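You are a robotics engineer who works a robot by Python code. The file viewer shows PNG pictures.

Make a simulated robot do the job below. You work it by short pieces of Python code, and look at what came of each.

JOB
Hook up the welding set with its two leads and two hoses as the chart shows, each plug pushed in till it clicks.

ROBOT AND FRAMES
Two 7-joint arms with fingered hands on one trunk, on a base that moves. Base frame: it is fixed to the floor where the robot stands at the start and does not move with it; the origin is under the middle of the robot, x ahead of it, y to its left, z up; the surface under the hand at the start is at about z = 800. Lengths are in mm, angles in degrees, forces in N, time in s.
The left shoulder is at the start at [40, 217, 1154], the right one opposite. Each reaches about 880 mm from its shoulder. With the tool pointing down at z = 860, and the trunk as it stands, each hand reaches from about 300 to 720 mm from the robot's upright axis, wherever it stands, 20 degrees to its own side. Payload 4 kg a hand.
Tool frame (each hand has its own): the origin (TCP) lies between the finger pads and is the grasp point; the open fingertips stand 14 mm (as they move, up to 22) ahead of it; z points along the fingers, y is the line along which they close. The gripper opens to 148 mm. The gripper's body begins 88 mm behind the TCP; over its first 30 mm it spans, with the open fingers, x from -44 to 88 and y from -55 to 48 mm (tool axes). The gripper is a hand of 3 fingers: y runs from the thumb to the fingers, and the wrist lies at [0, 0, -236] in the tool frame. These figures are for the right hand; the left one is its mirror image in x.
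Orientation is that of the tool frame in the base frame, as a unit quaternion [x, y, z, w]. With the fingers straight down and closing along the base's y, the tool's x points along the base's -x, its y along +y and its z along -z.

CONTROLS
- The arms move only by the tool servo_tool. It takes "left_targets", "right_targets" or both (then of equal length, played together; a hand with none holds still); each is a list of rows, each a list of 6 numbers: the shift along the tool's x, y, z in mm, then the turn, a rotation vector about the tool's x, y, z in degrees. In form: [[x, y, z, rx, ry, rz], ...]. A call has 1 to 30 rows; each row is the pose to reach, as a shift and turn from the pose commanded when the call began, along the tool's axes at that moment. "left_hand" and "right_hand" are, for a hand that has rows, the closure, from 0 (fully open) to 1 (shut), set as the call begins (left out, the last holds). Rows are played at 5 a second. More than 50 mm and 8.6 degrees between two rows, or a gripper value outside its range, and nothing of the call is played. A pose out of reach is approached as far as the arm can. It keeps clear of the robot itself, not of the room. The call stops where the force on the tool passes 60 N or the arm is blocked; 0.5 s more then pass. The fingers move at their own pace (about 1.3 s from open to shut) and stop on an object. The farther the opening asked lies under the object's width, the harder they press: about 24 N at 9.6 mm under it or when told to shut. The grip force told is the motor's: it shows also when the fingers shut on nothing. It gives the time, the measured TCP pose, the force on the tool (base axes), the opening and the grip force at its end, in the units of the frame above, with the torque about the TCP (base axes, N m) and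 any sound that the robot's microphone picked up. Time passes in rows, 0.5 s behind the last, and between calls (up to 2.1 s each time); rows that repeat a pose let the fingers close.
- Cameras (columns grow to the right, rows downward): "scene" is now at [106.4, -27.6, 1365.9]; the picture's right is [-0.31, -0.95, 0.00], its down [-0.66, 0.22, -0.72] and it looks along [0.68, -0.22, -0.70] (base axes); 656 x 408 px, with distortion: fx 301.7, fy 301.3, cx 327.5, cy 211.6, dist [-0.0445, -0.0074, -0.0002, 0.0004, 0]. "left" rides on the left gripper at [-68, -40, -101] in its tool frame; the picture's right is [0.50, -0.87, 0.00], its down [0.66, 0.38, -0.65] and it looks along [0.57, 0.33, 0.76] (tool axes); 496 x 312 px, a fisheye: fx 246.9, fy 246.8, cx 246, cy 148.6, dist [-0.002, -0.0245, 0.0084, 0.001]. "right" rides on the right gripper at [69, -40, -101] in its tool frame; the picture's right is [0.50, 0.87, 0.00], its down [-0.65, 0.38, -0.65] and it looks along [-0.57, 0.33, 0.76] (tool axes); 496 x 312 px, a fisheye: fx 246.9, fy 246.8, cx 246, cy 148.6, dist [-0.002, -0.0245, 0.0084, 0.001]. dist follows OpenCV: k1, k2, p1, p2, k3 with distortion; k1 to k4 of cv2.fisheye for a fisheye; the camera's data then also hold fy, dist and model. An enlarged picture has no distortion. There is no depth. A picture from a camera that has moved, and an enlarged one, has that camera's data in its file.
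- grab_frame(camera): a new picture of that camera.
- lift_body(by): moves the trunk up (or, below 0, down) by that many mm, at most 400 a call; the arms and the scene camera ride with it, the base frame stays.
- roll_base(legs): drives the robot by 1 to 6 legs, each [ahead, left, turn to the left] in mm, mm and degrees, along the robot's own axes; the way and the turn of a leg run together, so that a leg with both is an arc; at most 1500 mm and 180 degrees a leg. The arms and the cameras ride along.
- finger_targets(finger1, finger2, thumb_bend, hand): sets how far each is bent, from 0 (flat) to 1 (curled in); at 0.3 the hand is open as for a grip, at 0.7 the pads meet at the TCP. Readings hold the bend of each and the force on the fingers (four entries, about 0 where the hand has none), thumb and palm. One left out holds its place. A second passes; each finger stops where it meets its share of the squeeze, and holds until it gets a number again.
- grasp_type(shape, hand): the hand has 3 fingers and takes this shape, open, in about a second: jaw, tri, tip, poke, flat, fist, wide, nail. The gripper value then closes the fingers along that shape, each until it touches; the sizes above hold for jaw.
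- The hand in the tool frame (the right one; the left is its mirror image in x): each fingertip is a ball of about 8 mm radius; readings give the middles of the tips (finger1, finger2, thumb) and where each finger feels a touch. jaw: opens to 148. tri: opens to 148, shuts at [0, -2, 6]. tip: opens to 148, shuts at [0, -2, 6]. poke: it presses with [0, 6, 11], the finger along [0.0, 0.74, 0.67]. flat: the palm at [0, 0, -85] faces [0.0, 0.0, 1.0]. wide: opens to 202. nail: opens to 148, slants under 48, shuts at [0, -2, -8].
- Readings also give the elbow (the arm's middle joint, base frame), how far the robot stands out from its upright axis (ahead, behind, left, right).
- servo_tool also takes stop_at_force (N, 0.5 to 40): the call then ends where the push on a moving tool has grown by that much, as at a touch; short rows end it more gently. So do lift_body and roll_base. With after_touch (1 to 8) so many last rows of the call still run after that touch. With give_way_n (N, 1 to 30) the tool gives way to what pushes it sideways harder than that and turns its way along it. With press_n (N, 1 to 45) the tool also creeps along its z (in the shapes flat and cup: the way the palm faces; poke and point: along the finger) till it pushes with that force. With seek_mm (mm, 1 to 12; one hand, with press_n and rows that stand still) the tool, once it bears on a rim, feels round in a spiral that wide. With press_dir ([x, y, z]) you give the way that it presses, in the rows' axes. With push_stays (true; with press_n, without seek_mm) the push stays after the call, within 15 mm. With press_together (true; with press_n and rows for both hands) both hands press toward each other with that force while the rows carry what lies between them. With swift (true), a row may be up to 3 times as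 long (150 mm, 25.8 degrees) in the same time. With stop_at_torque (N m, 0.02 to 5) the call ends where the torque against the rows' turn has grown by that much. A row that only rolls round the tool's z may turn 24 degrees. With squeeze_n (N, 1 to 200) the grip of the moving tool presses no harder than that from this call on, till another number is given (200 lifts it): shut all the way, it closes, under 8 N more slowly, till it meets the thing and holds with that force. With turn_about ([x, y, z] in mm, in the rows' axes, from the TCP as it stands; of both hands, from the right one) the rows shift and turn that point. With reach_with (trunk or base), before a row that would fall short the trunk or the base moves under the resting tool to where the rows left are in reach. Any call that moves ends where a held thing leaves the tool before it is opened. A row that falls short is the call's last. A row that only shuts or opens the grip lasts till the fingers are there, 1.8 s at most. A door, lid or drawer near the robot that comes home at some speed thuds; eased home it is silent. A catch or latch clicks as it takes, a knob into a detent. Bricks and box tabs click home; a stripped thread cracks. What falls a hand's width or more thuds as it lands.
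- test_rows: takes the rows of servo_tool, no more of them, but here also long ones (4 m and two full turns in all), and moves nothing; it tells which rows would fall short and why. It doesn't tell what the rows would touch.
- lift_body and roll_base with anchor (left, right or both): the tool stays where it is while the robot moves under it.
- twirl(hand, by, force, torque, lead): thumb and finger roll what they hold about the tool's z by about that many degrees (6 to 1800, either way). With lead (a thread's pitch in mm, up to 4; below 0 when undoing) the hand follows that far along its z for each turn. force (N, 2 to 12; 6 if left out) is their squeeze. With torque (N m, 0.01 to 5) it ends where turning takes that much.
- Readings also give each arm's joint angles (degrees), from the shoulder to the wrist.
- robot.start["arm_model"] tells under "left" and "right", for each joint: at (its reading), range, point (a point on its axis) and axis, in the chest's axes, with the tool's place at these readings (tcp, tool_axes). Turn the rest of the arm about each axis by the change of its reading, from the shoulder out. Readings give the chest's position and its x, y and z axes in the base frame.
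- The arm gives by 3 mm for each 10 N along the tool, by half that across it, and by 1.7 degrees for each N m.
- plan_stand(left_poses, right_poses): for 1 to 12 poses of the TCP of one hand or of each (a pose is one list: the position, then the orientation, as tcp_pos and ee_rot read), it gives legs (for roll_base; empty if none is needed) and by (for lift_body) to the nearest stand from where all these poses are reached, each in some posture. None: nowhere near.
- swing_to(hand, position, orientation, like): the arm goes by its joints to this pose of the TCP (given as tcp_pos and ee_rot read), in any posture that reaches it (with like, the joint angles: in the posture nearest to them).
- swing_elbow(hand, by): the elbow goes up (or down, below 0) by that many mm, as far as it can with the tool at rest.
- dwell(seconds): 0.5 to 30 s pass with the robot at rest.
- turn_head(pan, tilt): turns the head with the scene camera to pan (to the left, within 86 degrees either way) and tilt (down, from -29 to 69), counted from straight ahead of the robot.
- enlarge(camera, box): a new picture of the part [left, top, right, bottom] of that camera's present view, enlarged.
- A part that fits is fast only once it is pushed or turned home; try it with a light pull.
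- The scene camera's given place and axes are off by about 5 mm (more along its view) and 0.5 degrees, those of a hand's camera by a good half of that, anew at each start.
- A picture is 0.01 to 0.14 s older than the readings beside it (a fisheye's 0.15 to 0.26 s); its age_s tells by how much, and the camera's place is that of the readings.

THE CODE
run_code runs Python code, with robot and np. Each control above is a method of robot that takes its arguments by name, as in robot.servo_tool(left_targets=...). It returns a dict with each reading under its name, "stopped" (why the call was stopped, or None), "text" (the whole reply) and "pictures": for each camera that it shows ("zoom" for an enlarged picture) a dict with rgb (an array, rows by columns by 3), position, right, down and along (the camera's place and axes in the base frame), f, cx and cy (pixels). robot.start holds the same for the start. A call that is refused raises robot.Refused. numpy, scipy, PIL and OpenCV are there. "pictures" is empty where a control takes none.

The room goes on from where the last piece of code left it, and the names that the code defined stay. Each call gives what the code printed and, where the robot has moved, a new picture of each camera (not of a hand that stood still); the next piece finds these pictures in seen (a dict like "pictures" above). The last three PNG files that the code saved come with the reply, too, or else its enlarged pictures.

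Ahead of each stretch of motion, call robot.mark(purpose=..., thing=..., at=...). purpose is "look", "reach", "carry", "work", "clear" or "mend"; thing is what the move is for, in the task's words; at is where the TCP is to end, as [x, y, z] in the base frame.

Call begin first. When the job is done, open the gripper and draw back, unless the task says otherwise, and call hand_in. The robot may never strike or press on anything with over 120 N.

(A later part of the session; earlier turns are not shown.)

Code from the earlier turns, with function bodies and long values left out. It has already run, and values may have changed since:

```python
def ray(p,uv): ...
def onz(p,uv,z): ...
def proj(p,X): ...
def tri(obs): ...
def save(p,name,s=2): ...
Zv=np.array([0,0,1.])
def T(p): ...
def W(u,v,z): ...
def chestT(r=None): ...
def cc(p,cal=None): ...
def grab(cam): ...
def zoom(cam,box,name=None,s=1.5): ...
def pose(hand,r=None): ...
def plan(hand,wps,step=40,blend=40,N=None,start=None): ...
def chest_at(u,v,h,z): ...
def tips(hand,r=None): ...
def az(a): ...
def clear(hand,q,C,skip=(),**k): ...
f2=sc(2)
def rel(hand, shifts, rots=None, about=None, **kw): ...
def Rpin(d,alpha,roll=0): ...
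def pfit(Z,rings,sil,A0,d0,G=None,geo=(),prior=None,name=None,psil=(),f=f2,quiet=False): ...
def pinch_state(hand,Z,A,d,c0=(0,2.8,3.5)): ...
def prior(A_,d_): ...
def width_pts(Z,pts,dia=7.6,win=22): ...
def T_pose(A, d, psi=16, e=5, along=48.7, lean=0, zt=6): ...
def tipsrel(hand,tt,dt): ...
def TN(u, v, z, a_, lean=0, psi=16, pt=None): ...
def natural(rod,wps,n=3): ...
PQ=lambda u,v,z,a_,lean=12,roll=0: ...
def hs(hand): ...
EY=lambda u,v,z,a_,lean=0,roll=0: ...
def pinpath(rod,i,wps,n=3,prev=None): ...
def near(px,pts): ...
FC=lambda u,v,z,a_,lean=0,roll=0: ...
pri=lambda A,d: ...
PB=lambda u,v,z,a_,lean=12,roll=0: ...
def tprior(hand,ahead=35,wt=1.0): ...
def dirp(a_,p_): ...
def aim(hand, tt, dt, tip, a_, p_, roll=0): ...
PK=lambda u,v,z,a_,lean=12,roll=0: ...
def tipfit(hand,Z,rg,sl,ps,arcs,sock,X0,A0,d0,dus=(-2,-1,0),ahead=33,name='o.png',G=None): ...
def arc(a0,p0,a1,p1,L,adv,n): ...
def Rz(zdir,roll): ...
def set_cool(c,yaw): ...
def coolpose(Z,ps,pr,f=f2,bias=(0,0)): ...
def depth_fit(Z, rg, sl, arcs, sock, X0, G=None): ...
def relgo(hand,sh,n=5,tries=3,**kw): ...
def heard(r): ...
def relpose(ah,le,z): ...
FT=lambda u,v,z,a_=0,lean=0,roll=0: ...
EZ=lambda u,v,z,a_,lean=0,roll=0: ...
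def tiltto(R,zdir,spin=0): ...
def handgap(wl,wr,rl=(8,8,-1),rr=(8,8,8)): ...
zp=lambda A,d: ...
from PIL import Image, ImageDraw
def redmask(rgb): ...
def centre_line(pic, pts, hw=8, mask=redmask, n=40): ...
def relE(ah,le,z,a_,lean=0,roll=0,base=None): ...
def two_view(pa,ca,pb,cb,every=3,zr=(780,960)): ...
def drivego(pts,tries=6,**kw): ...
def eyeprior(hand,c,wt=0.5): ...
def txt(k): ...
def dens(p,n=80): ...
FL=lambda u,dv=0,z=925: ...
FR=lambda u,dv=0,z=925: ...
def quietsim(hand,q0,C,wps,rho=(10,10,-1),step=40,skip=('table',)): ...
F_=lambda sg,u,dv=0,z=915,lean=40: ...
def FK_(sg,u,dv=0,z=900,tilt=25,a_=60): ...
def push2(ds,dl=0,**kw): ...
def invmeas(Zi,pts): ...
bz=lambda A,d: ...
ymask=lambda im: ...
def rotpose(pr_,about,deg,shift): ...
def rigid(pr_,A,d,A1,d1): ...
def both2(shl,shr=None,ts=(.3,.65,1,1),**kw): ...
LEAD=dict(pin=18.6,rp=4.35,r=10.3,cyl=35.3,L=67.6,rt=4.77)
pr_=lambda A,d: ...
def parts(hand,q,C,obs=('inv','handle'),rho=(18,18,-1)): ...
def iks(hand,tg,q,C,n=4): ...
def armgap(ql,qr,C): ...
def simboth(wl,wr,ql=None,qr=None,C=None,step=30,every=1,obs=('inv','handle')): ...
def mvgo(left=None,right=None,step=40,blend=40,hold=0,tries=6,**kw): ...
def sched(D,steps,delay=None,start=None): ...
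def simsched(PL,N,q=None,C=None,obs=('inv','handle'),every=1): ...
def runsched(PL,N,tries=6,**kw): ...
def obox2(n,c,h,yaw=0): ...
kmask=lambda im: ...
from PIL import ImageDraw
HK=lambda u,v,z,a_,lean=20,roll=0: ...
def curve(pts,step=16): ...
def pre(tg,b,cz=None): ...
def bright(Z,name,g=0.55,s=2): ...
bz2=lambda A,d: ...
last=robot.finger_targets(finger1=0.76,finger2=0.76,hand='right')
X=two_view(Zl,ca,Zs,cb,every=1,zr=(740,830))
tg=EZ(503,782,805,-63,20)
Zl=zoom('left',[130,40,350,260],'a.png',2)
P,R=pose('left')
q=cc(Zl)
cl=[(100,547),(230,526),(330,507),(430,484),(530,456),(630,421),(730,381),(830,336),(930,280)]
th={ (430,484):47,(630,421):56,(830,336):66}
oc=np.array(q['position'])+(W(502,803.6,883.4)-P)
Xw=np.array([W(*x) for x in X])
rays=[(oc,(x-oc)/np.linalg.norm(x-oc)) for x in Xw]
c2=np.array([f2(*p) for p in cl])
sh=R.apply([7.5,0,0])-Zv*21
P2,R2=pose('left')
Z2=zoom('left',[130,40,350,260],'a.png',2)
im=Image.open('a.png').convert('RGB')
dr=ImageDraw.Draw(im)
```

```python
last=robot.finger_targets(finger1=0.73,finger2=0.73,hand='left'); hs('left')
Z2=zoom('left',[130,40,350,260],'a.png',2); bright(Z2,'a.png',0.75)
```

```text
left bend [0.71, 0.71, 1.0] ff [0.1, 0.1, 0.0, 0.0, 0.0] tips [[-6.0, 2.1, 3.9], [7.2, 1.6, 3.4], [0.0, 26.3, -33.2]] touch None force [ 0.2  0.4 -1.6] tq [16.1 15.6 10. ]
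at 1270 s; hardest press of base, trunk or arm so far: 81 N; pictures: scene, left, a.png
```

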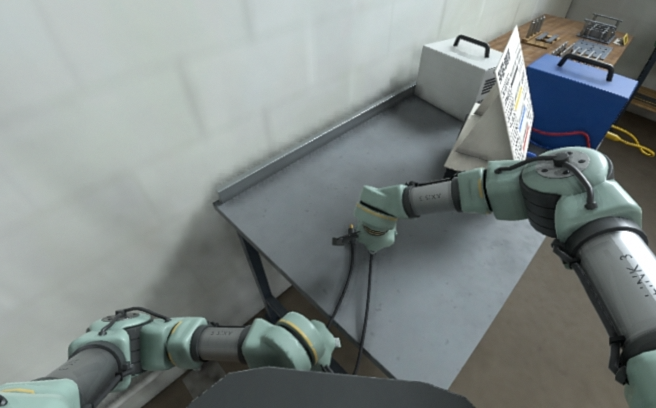

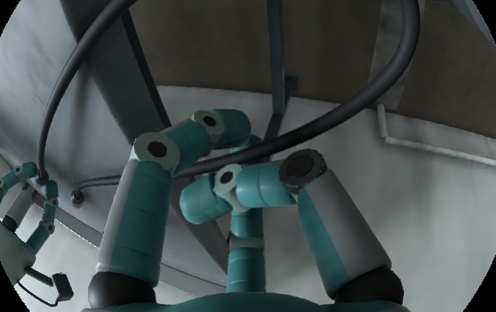

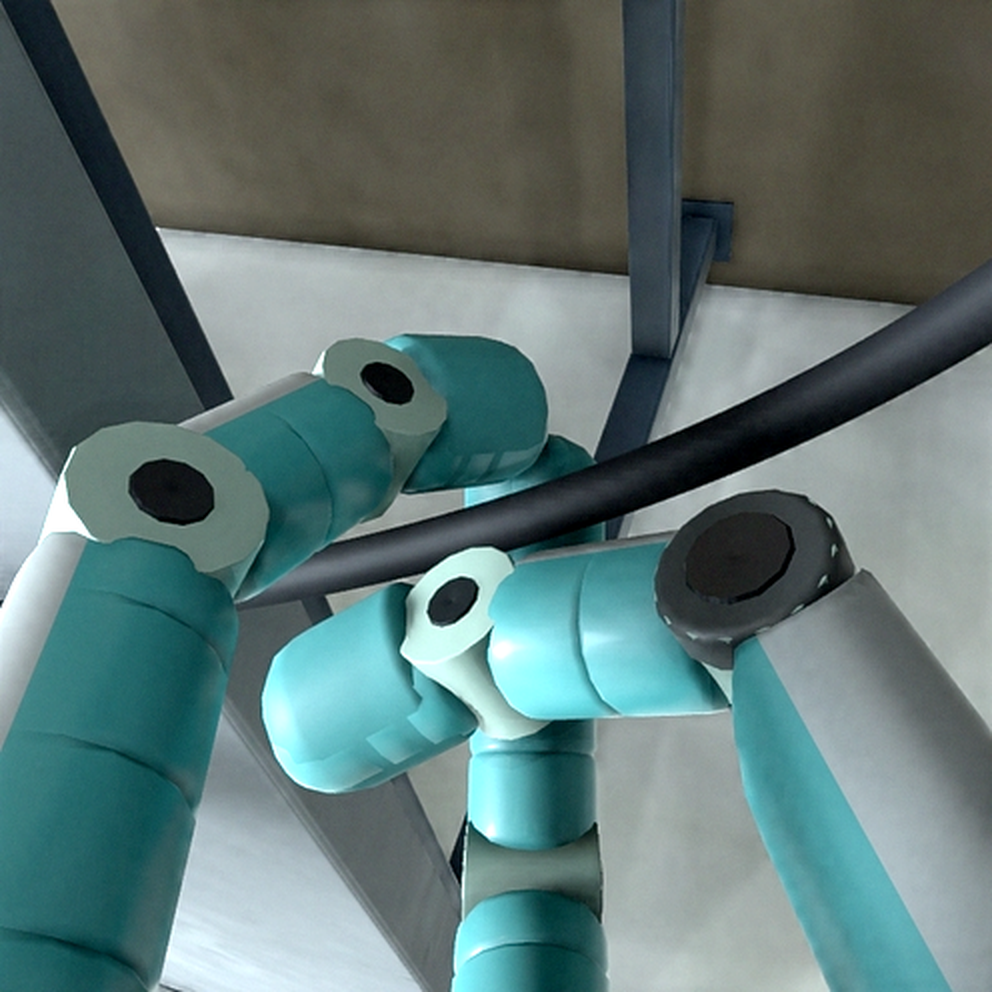

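```python
PR0,RR0=pose('right'); PL0,RL0=pose('left')
wl=[EZ(512,784,815,-63,18),EZ(520,765,842,-63,15),EZ(552,692,852,-61,10)]
wr=[(PR0+Zv*28,RR0)]
PLs,Ns=sched({'left':wl,'right':wr},{'left':18,'right':7}); q_=simsched(PLs,Ns,obs=('table',),every=2)
robot.mark(purpose='carry',thing='black lead',at=[float(x) for x in wl[-1][0]])
r=runsched(PLs,Ns); hs('left'); hs('right')
Z=zoom('right',[176,50,346,190],'a.png',2); bright(Z,'a.png',0.75)
S=grab('scene'); save(S,'b.png',2)
```

```text
0 [array([510., 786., 787.]), array([594., 517., 831.])] err [0, 0] mg [17, 25] gap (172, 'finger', 'cam') L {'finger': 25, 'thumb': 39} R {'finger': 19, 'thumb': 35}
2 [array([516., 773., 819.]), array([594., 517., 843.])] err [0, 0] mg [17, 26] gap (150, 'finger', 'cam') L {'finger': 22, 'thumb': 43} R {'finger': 31, 'thumb': 47}
4 [array([528., 746., 837.]), array([594., 517., 854.])] err [0, 0] mg [22, 27] gap (117, 'body', 'cam') L {'finger': 23, 'thumb': 46} R {'finger': 42, 'thumb': 58}
6 [array([542., 714., 843.]), array([594., 517., 856.])] err [0, 0] mg [30, 28] gap (79, 'body', 'cam') L {'finger': 29, 'thumb': 48} R {'finger': 44, 'thumb': 60}
8 [array([551., 695., 845.]), array([594., 517., 856.])] err [0, 0] mg [36, 28] gap (54, 'fore', 'fore') L {'finger': 31, 'thumb': 51} R {'finger': 44, 'thumb': 60}
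t 1272.4 stopped: None | base [ 234. 1043.] -48.4 | L [555.1 696.9 842.4] F [ 0.2  0.4 -0.4] | R [594.7 518.3 855.2] F [ 0.2 -0.4 -1.6]
left at [555.1 696.9 842.4] err [ 4.5  2.4 -3. ] deg 0.8 q [54.2, 18.2, -73.4, 109.0, 90.0, -123.3, 110.2]
right at [594.7 518.3 855.2] err [ 1.1  1.3 -1. ] deg 0.0 q [91.3, 11.2, -121.4, 84.5, -133.0, 69.0, -104.7]
   left bend [0.72, 0.71, 1.0] ff [0.0, 0.0, 0.0, 0.0, 0.1] tips [[-5.9, 1.5, 2.8], [7.2, 1.6, 3.4], [-0.4, 27.7, -35.1]] touch None force [ 0.2  0.4 -0.4] tq [  6.  -19.1 -50. ]
   right bend [0.66, 0.66, 0.93] ff [9.0, 9.4, 0.1, 0.0, 0.0] tips [[15.9, 2.8, 5.7], [-15.0, 5.2, 6.7], [-0.3, 23.3, -24.2]] touch [[11.2, 2.8, 6.2], [-10.0, 4.1, 5.6], None] force [ 0.2 -0.4 -1.6] tq [-24.6  44.7  60. ]
at 1272 s; hardest press of base, trunk or arm so far: 81 N; pictures: scene, right, left, a.png, b.png
```

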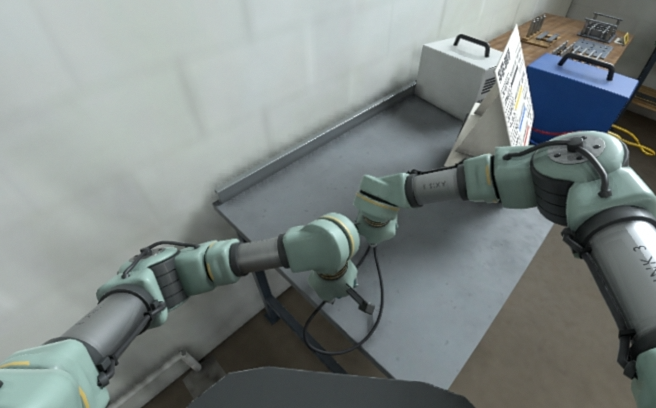

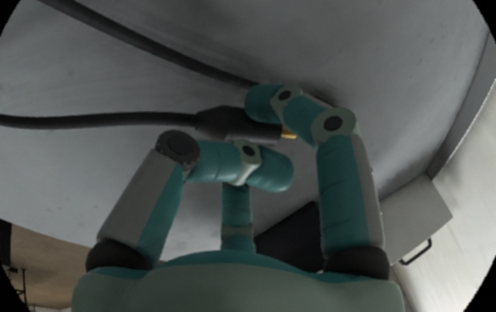

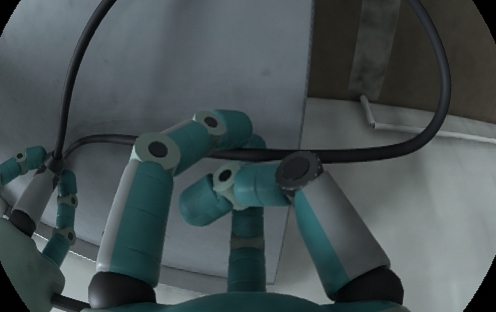

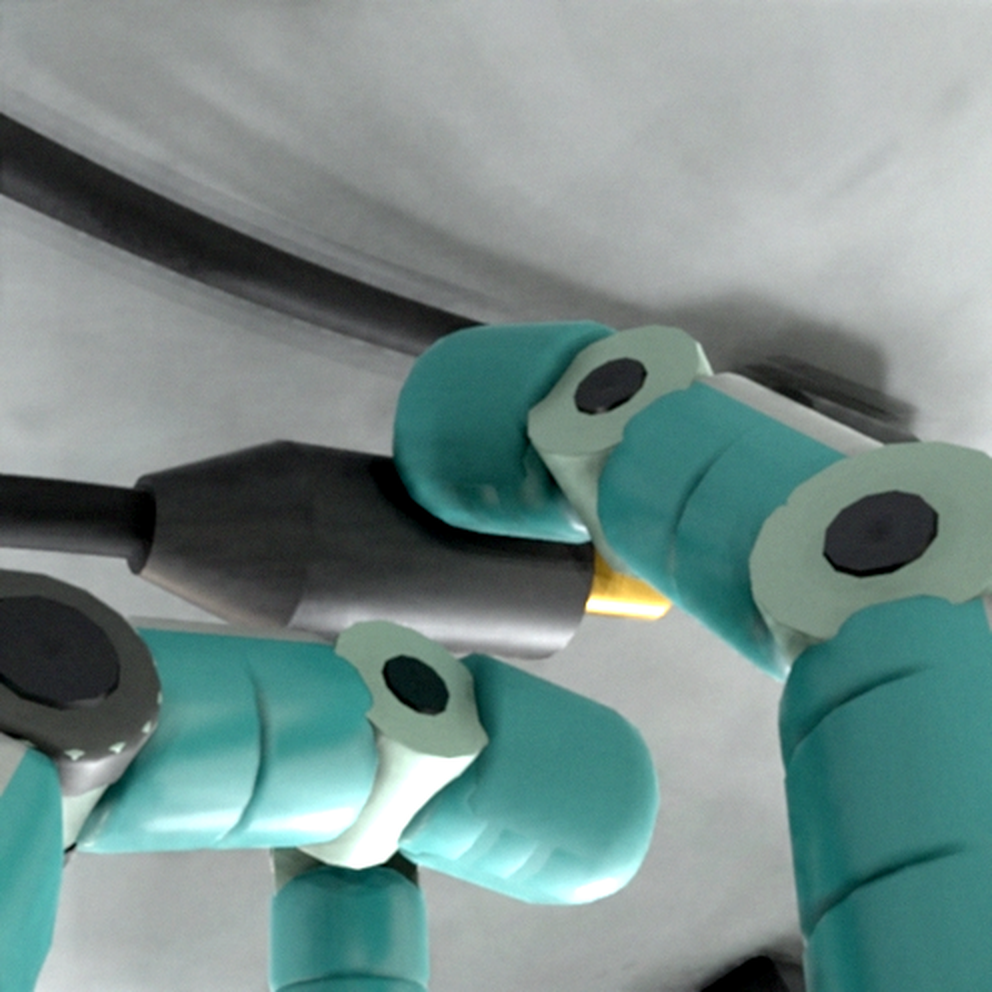

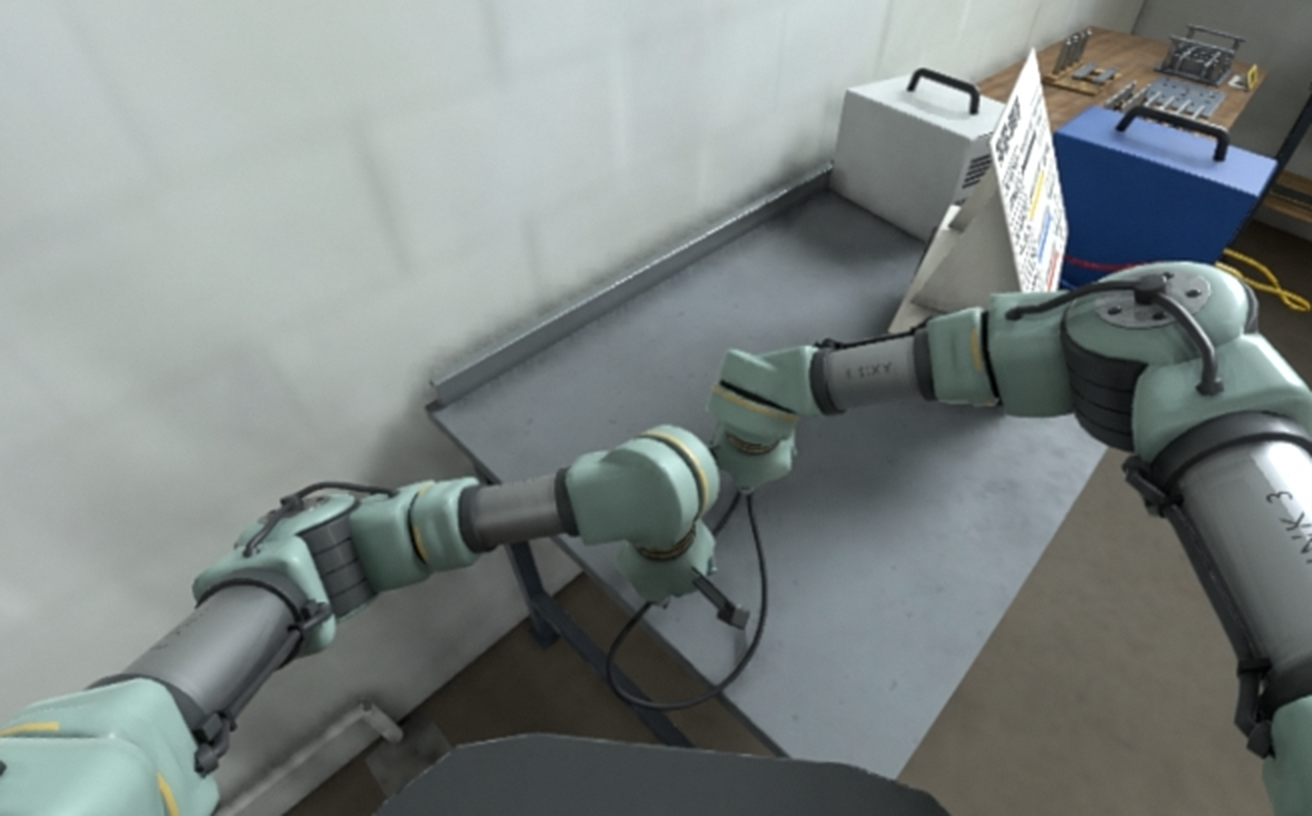

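```python
q=cc(S); Lp=np.array([T(onz(q,f2(*p),848)) for p in [(748,495),(762,550),(765,600),(750,660),(715,693),(665,707),(620,690),(610,655),(630,620),(650,603)]]); print(Lp.round())
pts=np.r_[[T(pose('right')[0])],Lp,[T(pose('left')[0])]]; print('len pinch->eye',np.linalg.norm(np.diff(pts[:,:2],axis=0),axis=1).sum())
print('free plug',T(onz(cc(Z),f2(800,400),812)),T(onz(cc(Z),f2(900,435),812)),'cable',T(onz(cc(Z),f2(440,335),815)))
rg={'tip':[(671,603),(664,613),(652,619)],'face':[(593,550),(592,585),(583,622),(566,648),(548,657)],'cone':[(312,520),(305,580),(290,622)],'tail':[(150,482),(157,515),(151,550),(140,572)]}
sl=[(310,444),(350,449),(385,455),(440,647),(490,653),(530,656)]; ps=[(600,613),(635,618)]
P,R=pose('right')
A,d,g=pfit(Z,rg,sl,P+R.apply([0,42,20]),R.apply([0,.93,.37]),G=LEAD,prior=tprior('right',41),psil=ps,name='o.png'); st=pinch_state('right',Z,A,d,c0=np.array(last['right_touch'][:2],float).mean(0))
```

```text
[[576. 541. 848.]
 [513. 588. 848.]
 [471. 633. 848.]
 [439. 694. 848.]
 [441. 743. 848.]
 [464. 787. 848.]
 [506. 807. 848.]
 [539. 792. 848.]
 [553. 753. 848.]
 [553. 724. 848.]]
len pinch->eye 517.8159883305841
free plug [657.6 448.2 812. ] [673.3 424.9 812. ] cable [612.9 503.3 815. ]
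pfit rms 0.38 tip [620.2 484.8 851.4] az -52.4 pitch -0.4 {}
  in hand: tip [ 2.6 37.7 19.2] a_rel 22.8 yaw 3.8 ahead 36.8 pivot [0.1 3.9 5. ]
at 1272 s; hardest press of base, trunk or arm so far: 81 N; pictures: o.png
```

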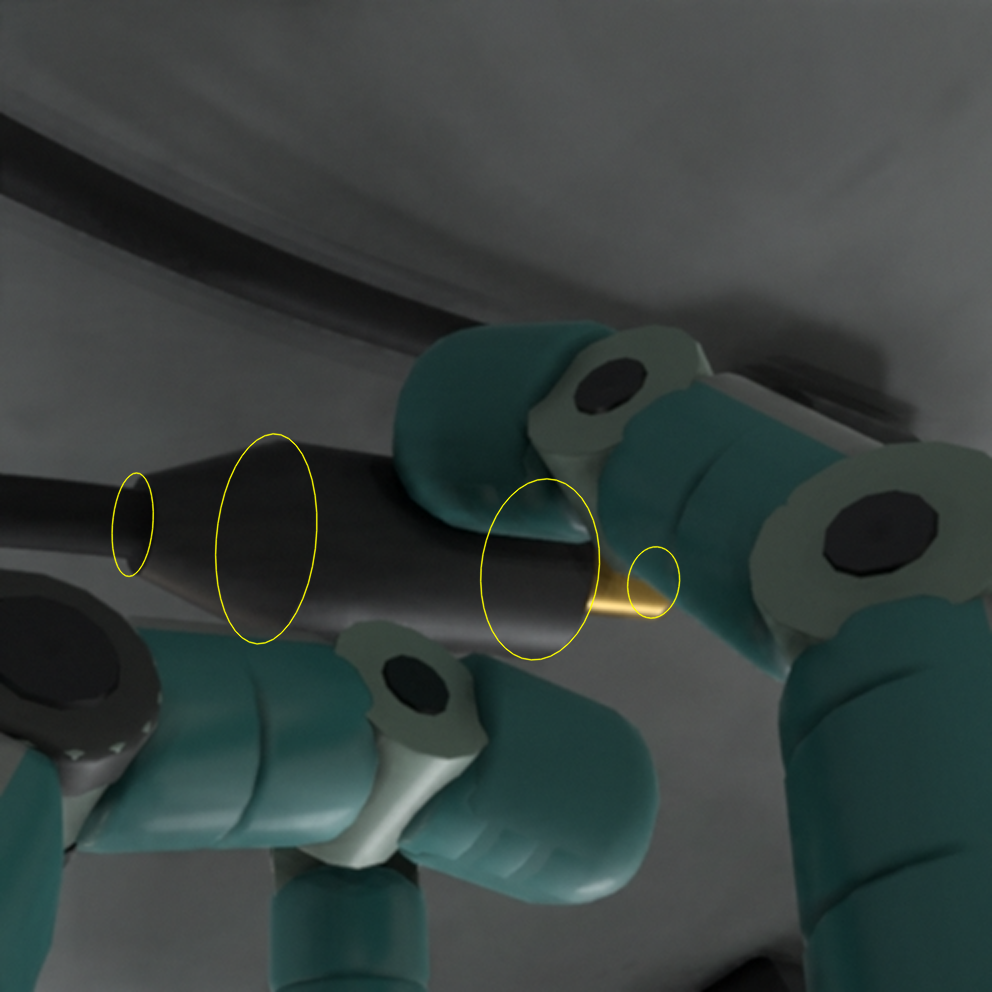

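```python
PR0,RR0=pose('right'); PL0,RL0=pose('left')
f_=az(-56); l_=np.cross(Zv,f_); pin0=PR0+RR0.apply([0,4,5])
def eye_at(pin,fw,lf,a_,lean,dz=0,f_=f_,l_=l_):
    p=T(pin+f_*fw+l_*lf+Zv*dz); return EZ(p[0],p[1],p[2],a_,lean)
sh1=Zv*110-l_*25; sh2=Zv*290-l_*50-f_*10
wr=[(PR0+sh1,RR0),(PR0+sh2,RR0)]
wl=[eye_at(pin0+sh1,-190,130,-55,8,-5),eye_at(pin0+sh2,-200,165,-48,5,-5)]
PLs,Ns=sched({'left':wl,'right':wr},{'left':21,'right':20}); print([len(plan(h,w,s)[0]) for h,w,s in (('left',wl,21),('right',wr,20))]); q_=simsched(PLs,Ns,obs=('table',),every=2); print(q_)
```

```text
[16, 17]
0 [array([557., 700., 852.]), array([593., 517., 864.])] err [0, 0] mg [34, 26] gap (56, 'body', 'cam') L {'finger': 37, 'thumb': 58} R {'finger': 52, 'thumb': 68}
2 [array([565., 712., 890.]), array([586., 512., 901.])] err [0, 0] mg [29, 27] gap (63, 'body', 'cam') L {} R {}
4 [array([572., 724., 927.]), array([579., 508., 938.])] err [0, 0] mg [26, 28] gap (69, 'finger', 'cam') L {} R {}
6 [array([576., 734., 967.]), array([573., 505., 974.])] err [0, 0] mg [23, 29] gap (73, 'finger', 'cam') L {} R {}
8 [array([ 576.,  739., 1007.]), array([ 567.,  503., 1012.])] err [0, 0] mg [22, 31] gap (76, 'finger', 'cam') L {} R {}
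10 [array([ 575.,  744., 1047.]), array([ 562.,  502., 1049.])] err [0, 0] mg [22, 32] gap (79, 'finger', 'cam') L {} R {}
12 [array([ 574.,  749., 1087.]), array([ 556.,  501., 1086.])] err [0, 0] mg [23, 33] gap (81, 'finger', 'cam') L {} R {}
14 [array([ 574.,  754., 1123.]), array([ 551.,  499., 1123.])] err [0, 0] mg [20, 34] gap (85, 'finger', 'cam') L {} R {}
16 [array([ 573.,  755., 1131.]), array([ 548.,  499., 1145.])] err [0, 0] mg [19, 34] gap (89, 'finger', 'cam') L {} R {}
{'left': array([ 102.3,   27.7,  -77.7,  118. ,  144.7, -123.9,  135.7]), 'right': array([ 122. ,   21.7, -112.3,   94.4, -111. ,   88.1, -128.5])}
at 1272 s; hardest press of base, trunk or arm so far: 81 N; pictures: none, as the robot has not moved
```

```python
robot.mark(purpose='carry',thing='black lead',at=[float(x) for x in wr[-1][0]])
PLa={h:(X[:9],RR[:9]) for h,(X,RR) in PLs.items()}
r=runsched(PLa,9); hs('left'); hs('right')
Z=zoom('right',[176,50,346,190],'a.png',2); bright(Z,'a.png',0.75)
S=grab('scene'); save(S,'b.png',2)
```

```text
t 1275.8 stopped: None | base [ 234. 1043.] -48.4 | L [ 572.   737.2 1008.3] F [ 0.3 -0.  -0.6] | R [ 565.7  502.7 1012.8] F [-0.4 -0.7 -0.6]
left at [ 572.   737.2 1008.3] err [-3.7 -2.1  1.8] deg 0.5 q [81.1, 25.9, -75.7, 122.3, 124.4, -127.0, 133.8]
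right at [ 565.7  502.7 1012.8] err [-1.4 -0.2  1.3] deg 0.1 q [110.0, 18.6, -117.9, 96.5, -120.8, 77.7, -114.0]
   left bend [0.72, 0.72, 1.0] ff [0.0, 0.1, 0.0, 0.0, 0.1] tips [[-4.7, 1.1, 2.5], [4.9, 1.9, 3.5], [-0.4, 26.2, -36.3]] touch None force [ 0.3 -0.  -0.6] tq [ -6.   19.1 -10. ]
   right bend [0.66, 0.66, 0.93] ff [8.8, 8.9, 0.1, 0.0, 0.1] tips [[15.9, 2.8, 5.7], [-15.8, 4.3, 6.0], [-0.3, 23.3, -24.2]] touch [[11.0, 3.6, 5.9], [-9.8, 3.9, 6.6], None] force [-0.4 -0.7 -0.6] tq [ -7.  -44.2  10. ]
at 1276 s; hardest press of base, trunk or arm so far: 81 N; pictures: scene, right, left, a.png, b.png
```

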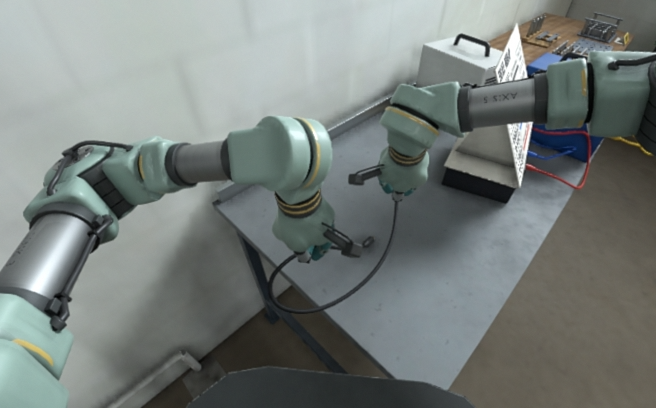

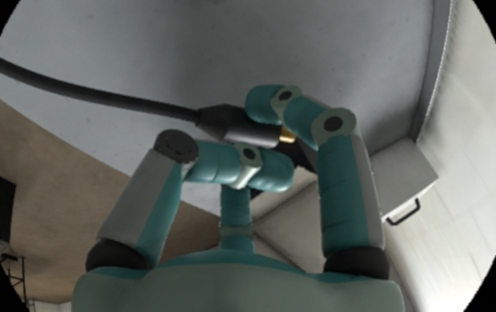

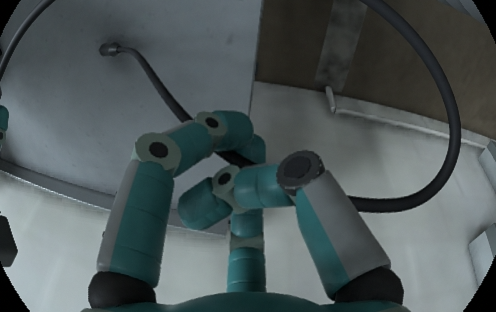

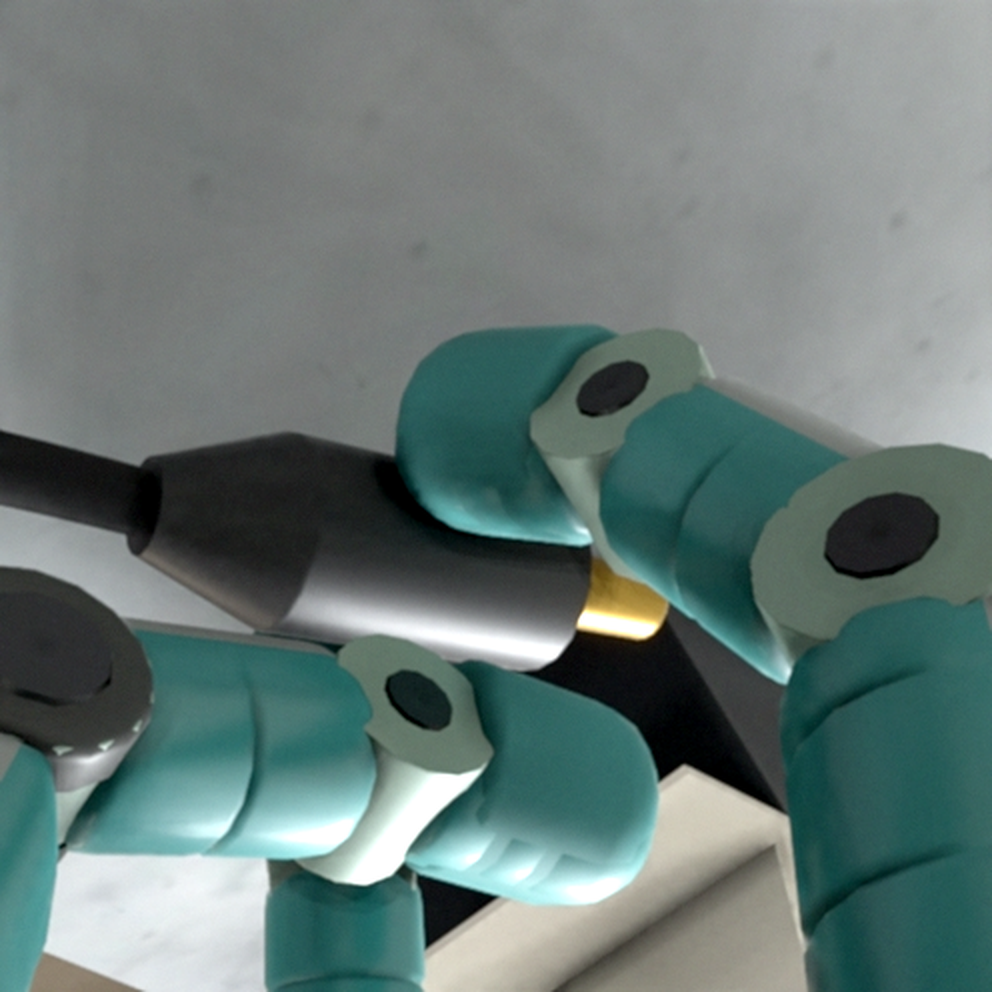

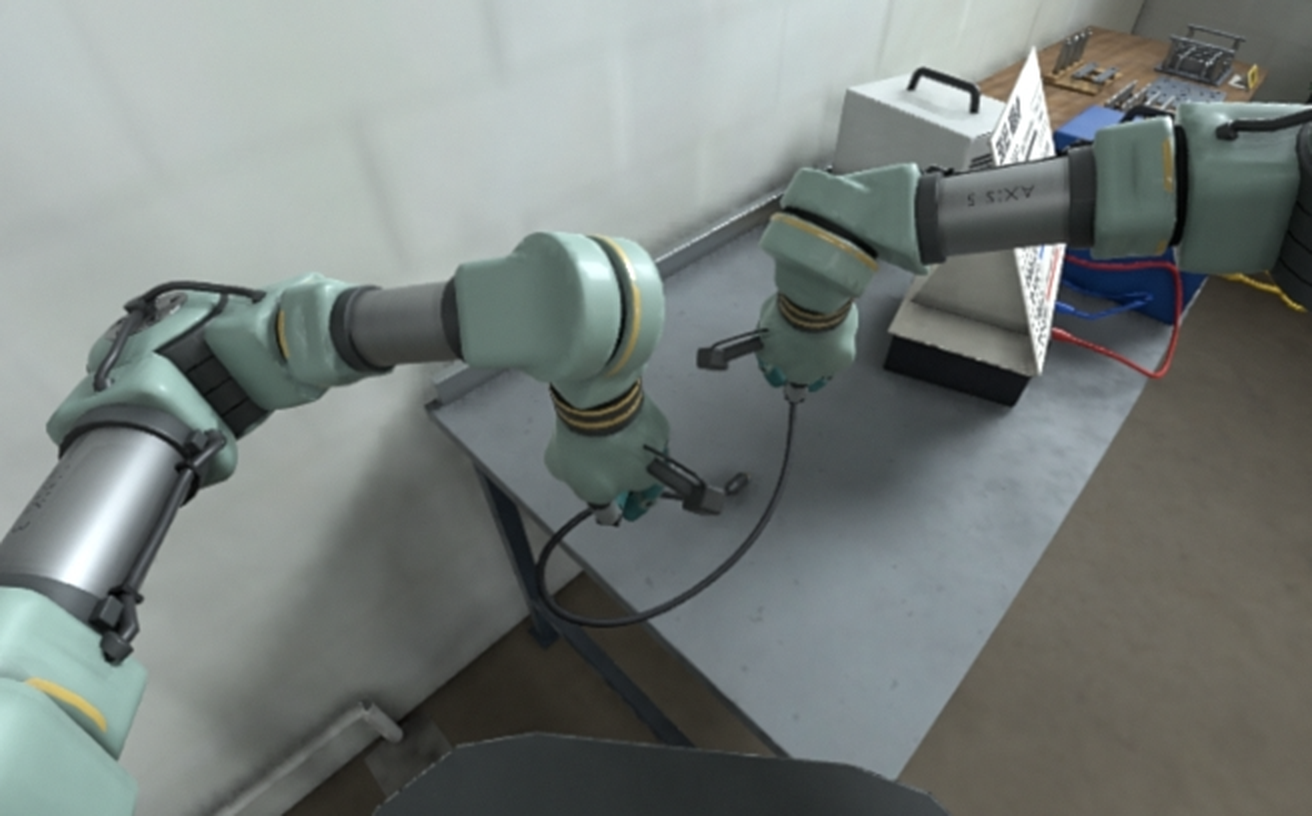

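```python
PLb={h:(X[9:],RR[9:]) for h,(X,RR) in PLs.items()}
r=runsched(PLb,Ns-9); hs('left'); hs('right')
Z=zoom('right',[176,50,346,190],'a.png',2); bright(Z,'a.png',0.75)
S=grab('scene'); save(S,'b.png',2); Zl=grab('left'); save(Zl,'c.png',2)
```

```text
t 1278.0 stopped: None | base [ 234. 1043.] -48.4 | L [ 574.   755.1 1130.6] F [ 0.5 -0.6  0.5] | R [ 548.5  500.3 1142.5] F [-0.2  0.6  0.3]
left at [ 574.   755.1 1130.6] err [ 0.6  0.4 -0.2] deg 0.5 q [101.1, 27.7, -76.3, 119.0, 145.7, -125.9, 137.6]
right at [ 548.5  500.3 1142.5] err [ 0.9  1.7 -2.7] deg 0.3 q [122.7, 21.4, -113.3, 95.9, -110.7, 87.2, -126.6]
   left bend [0.72, 0.72, 0.99] ff [0.1, 0.0, 0.0, 0.0, 0.0] tips [[-4.7, 1.1, 2.5], [4.9, 1.9, 3.5], [-0.4, 26.2, -36.3]] touch None force [ 0.5 -0.6  0.5] tq [ -9.5  -3.  -50. ]
   right bend [0.66, 0.66, 0.93] ff [9.1, 9.0, 0.0, 0.1, 0.0] tips [[15.5, 3.5, 6.4], [-16.1, 2.9, 5.5], [-0.3, 23.3, -24.2]] touch [[10.3, 3.7, 5.8], [-9.9, 2.3, 5.8], None] force [-0.2  0.6  0.3] tq [0. 0. 0.]
at 1283 s; hardest press of base, trunk or arm so far: 81 N; pictures: scene, right, left, a.png, b.png, c.png
```

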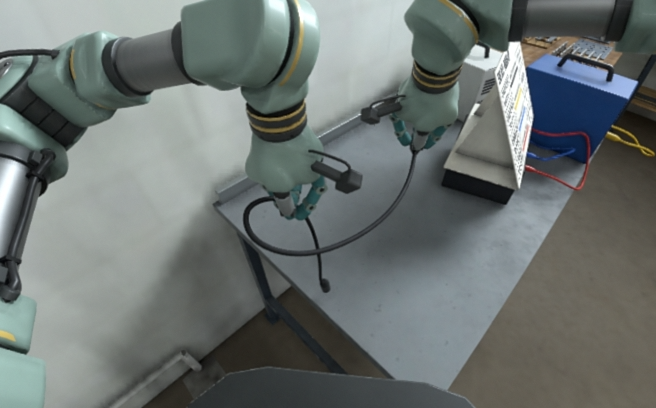

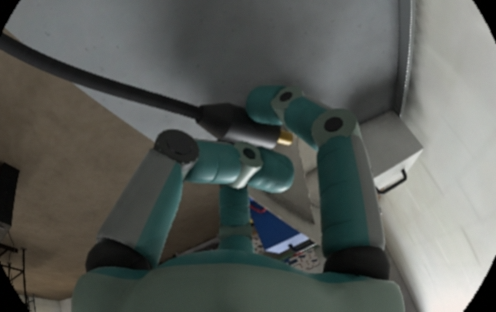

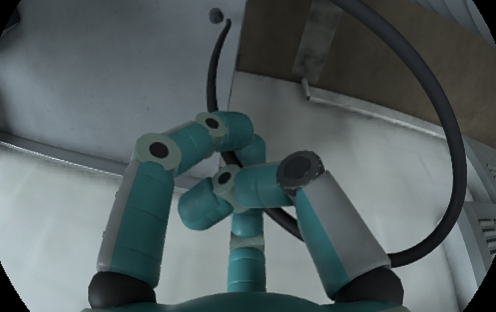

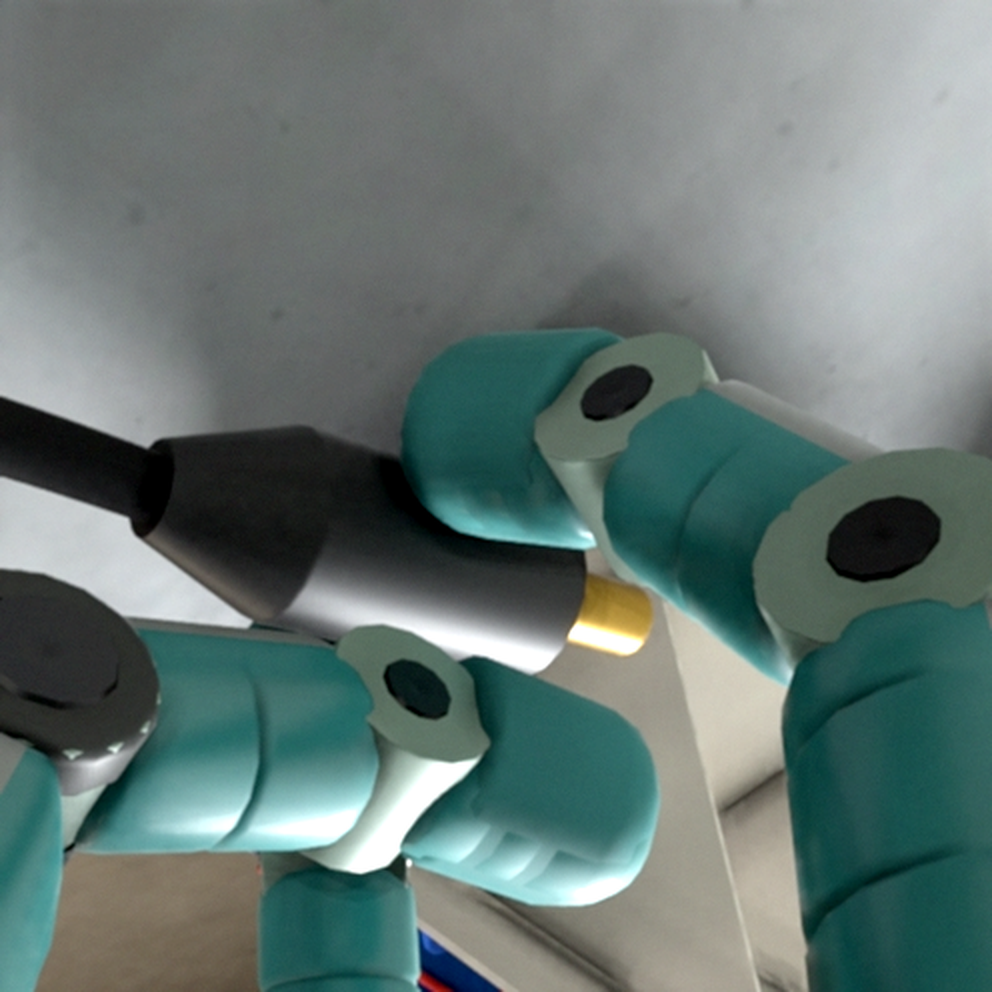

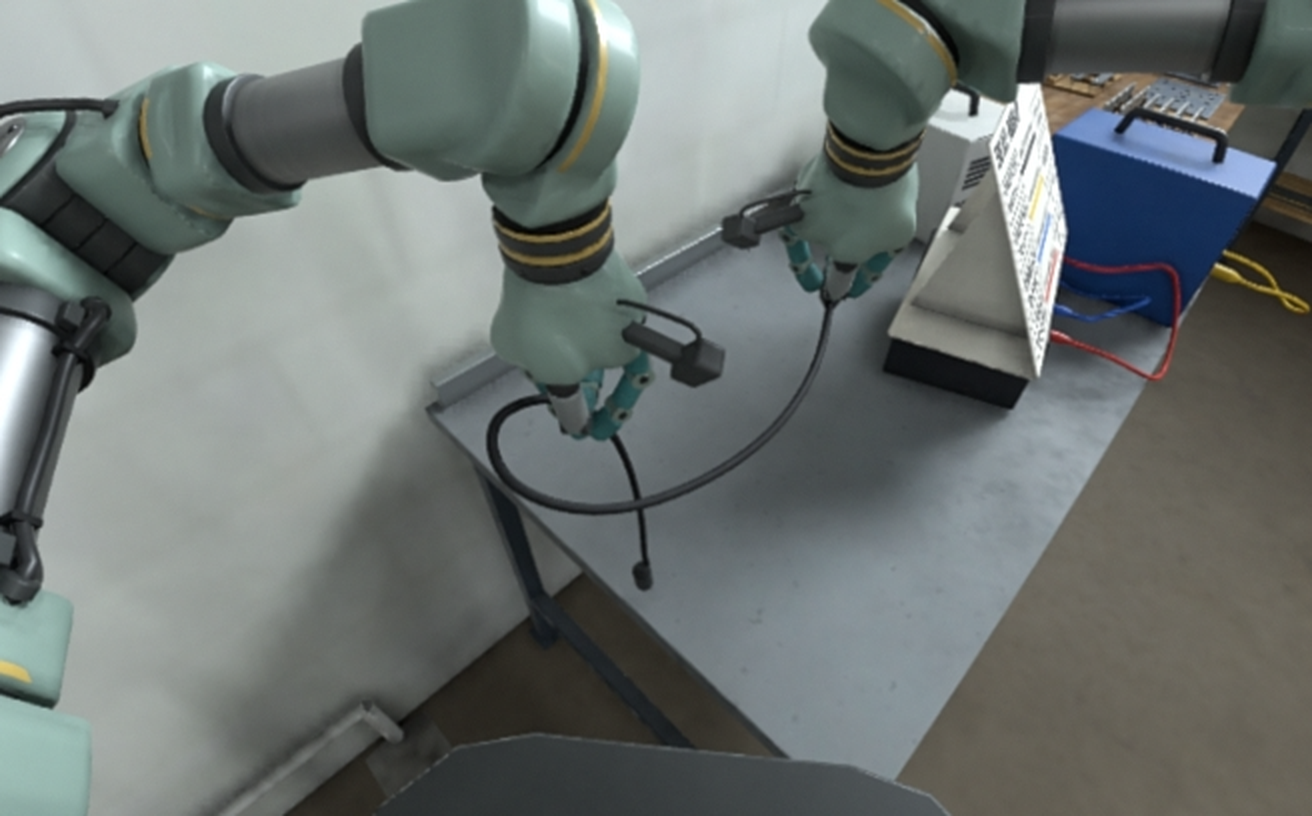

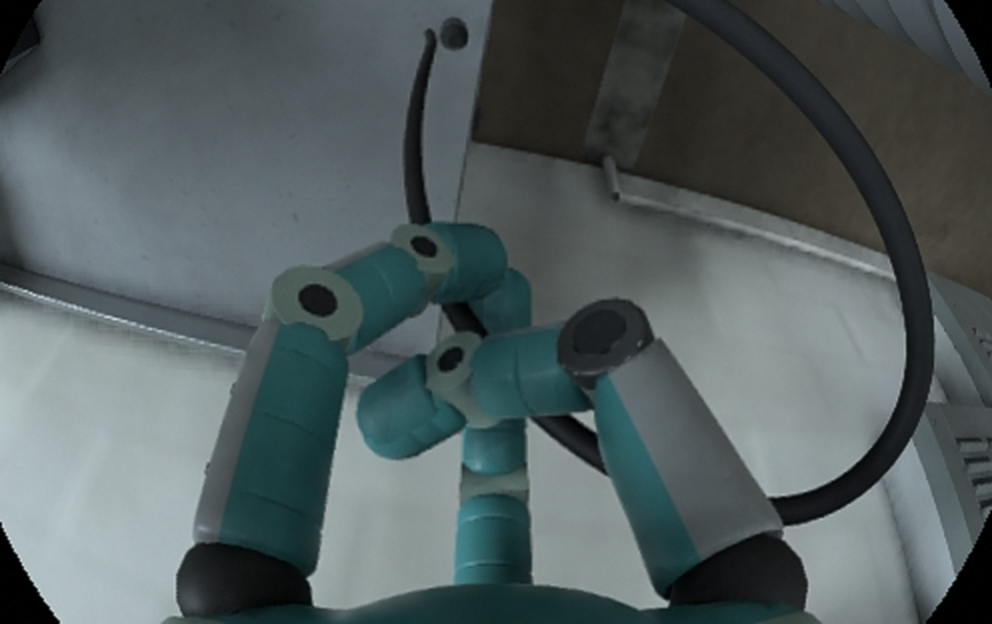

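```python
S=grab('scene'); Zl=grab('left'); save(Zl,'c.png',2); Zs=zoom('scene',[280,230,370,320],'b.png',1)
X,e=tri([(cc(S),f2(643,578)),(cc(Zl),f2(445,35))]); print(T(X),e)
Z=zoom('right',[176,50,346,190],'a.png',2)
rg={'tip':[(652,610),(648,635),(637,650),(625,655)],'face':[(585,560),(583,595),(570,635),(552,662),(535,671)],'cone':[(328,520),(312,575),(285,612)],'tail':[(168,447),(173,475),(165,510),(147,537)]}
sl=[(335,436),(365,447),(395,457),(440,650),(490,662),(520,669)]; ps=[(600,576),(625,583),(580,645),(610,653)]
P,R=pose('right')
A,d,g=pfit(Z,rg,sl,P+R.apply([0,42,20]),R.apply([0,.93,.37]),G=LEAD,prior=tprior('right',37),psil=ps,name='o.png'); st=pinch_state('right',Z,A,d,c0=np.array(last['right_touch'][:2],float).mean(0))
print(last['stands out'])
```

```text
[599.2 691.9 804.1] [2.5, 2.5]
pfit rms 0.59 tip [ 569.   463.3 1142.5] az -60.5 pitch 1.2 {}
  in hand: tip [-2.9 37.8 18.4] a_rel 21.4 yaw -4.2 ahead 37.1 pivot [-0.2  3.3  4.9]
[641.0, 275.0, 403.0, 422.0]
at 1289 s; hardest press of base, trunk or arm so far: 81 N; pictures: b.png, a.png, o.png
```

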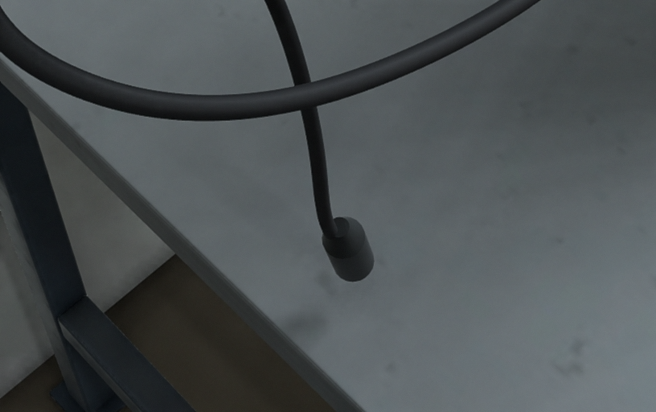

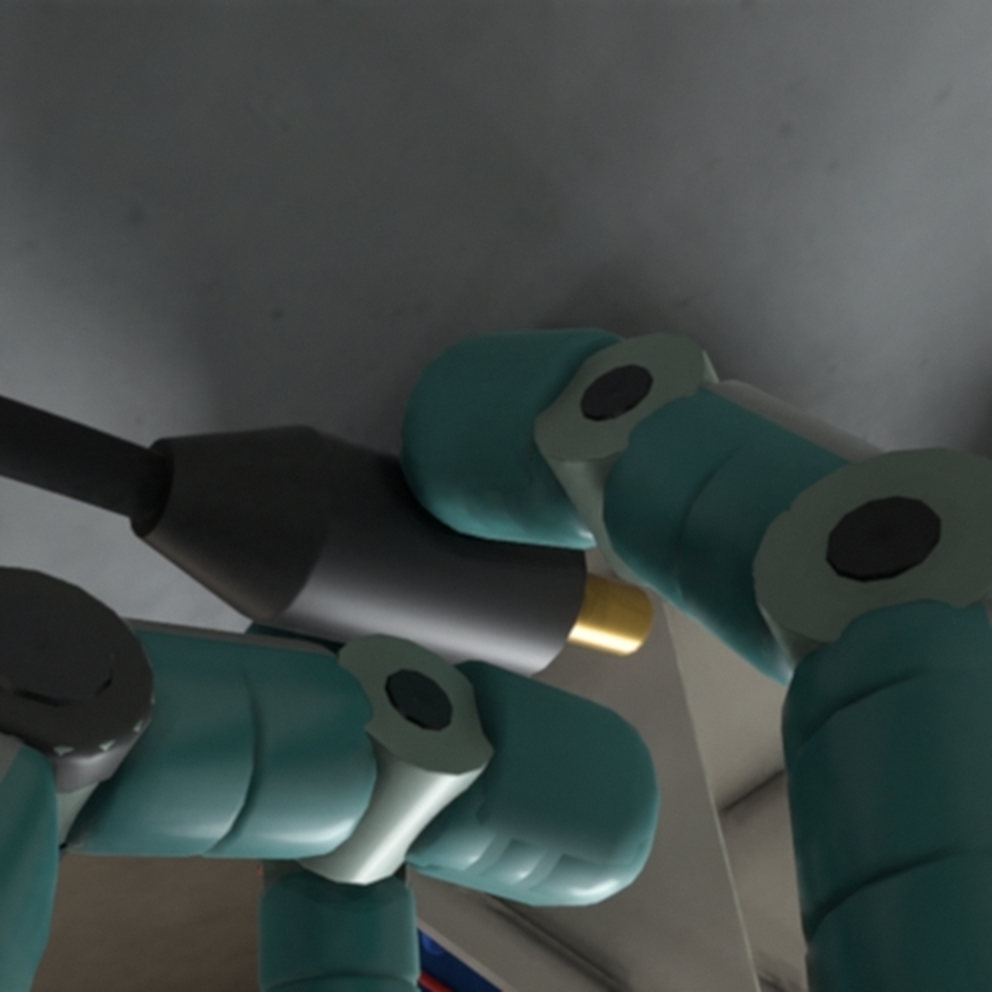

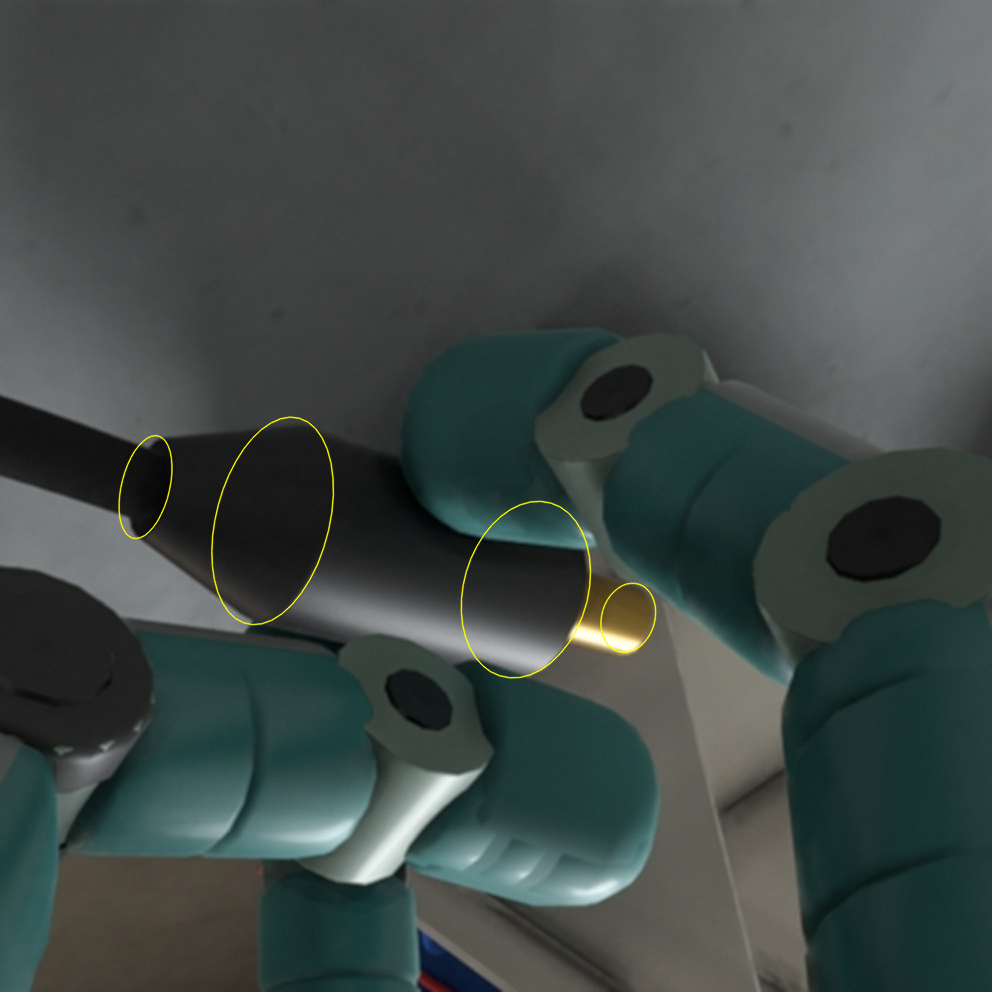

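```python
ql=np.array(last['left_joint angles']); qr=np.array(last['right_joint angles']); cz=last['chest position'][2]; C=chestT(last)
path=[(234,1043,-48.4),(10,1030,-36),(-260,830,-16),(-400,500,0),(-400,-100,8),(-392,-355,12)]
for a,b in zip(path[:-1],path[1:]):
    for t in (.33,.67,1):
        p=np.array(a)*(1-t)+np.array(b)*t; C2=chest_at(*p,cz); M=C2@np.linalg.inv(C); mp=lambda X_:T(M[:3,:3]@X_+M[:3,3]).round()
        print(p.round(),'L',clear('left',ql,C2,rho=(8,8,-1))[0],'R',clear('right',qr,C2,rho=(18,18,-1))[0],'tip',mp(A),'free',mp(W(599,692,840)),'corner',round(np.hypot(min(0,p[0]-274),max(0,p[1]-722))))
```

```text
[ 160. 1039.  -44.] L (291, 'wallbox', 'elbow') R (291, 'chart', 'finger') tip [ 529.  522. 1165.] free [546. 741. 854.] corner 337
[  84. 1034.  -40.] L (344, 'table', 'finger') R (322, 'chart', 'finger') tip [ 490.  546. 1165.] free [490. 766. 854.] corner 366
[  10. 1030.  -36.] L (352, 'table', 'finger') R (355, 'table', 'finger') tip [ 450.  572. 1165.] free [434. 791. 854.] corner 406
[-79. 964. -29.] L (346, 'table', 'finger') R (355, 'table', 'finger') tip [ 411.  559. 1165.] free [370. 775. 854.] corner 428
[-171.  896.  -23.] L (341, 'table', 'finger') R (355, 'table', 'finger') tip [ 363.  552. 1165.] free [297. 762. 854.] corner 478
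[-260  830  -16] L (352, 'table', 'finger') R (355, 'table', 'finger') tip [ 310.  550. 1165.] free [221. 751. 854.] corner 545
[-306.  721.  -11.] L (360, 'table', 'finger') R (355, 'table', 'finger') tip [ 287.  494. 1165.] free [180. 686. 854.] corner 580
[-354.  609.   -5.] L (384, 'table', 'finger') R (340, 'chart', 'finger') tip [ 258.  440. 1165.] free [133. 620. 854.] corner 628
[-400  500    0] L (415, 'table', 'finger') R (333, 'chart', 'finger') tip [ 225.  388. 1165.] free [ 84. 556. 854.] corner 674
[-400.  302.    3.] L (422, 'table', 'finger') R (281, 'chart', 'finger') tip [ 230.  219. 1165.] free [ 81. 380. 854.] corner 674
[-400.   98.    5.] L (429, 'table', 'finger') R (304, 'chart', 'finger') tip [ 233.   45. 1165.] free [ 76. 199. 854.] corner 674
[-400 -100    8] L (437, 'table', 'finger') R (220, 'inv', 'finger') tip [ 235. -124. 1165.] free [ 71.  23. 854.] corner 674
[-397. -184.    9.] L (391, 'inv', 'finger') R (175, 'inv', 'finger') tip [ 238. -194. 1165.] free [ 71. -50. 854.] corner 671
[-395. -271.   11.] L (352, 'inv', 'finger') R (149, 'inv', 'finger') tip [ 241. -265. 1165.] free [  70. -126.  854.] corner 669
[-392 -355   12] L (328, 'inv', 'finger') R (147, 'inv', 'finger') tip [ 243. -335. 1165.] free [  70. -199.  854.] corner 666
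at 1289 s; hardest press of base, trunk or arm so far: 81 N; pictures: none, as the robot has not moved
```

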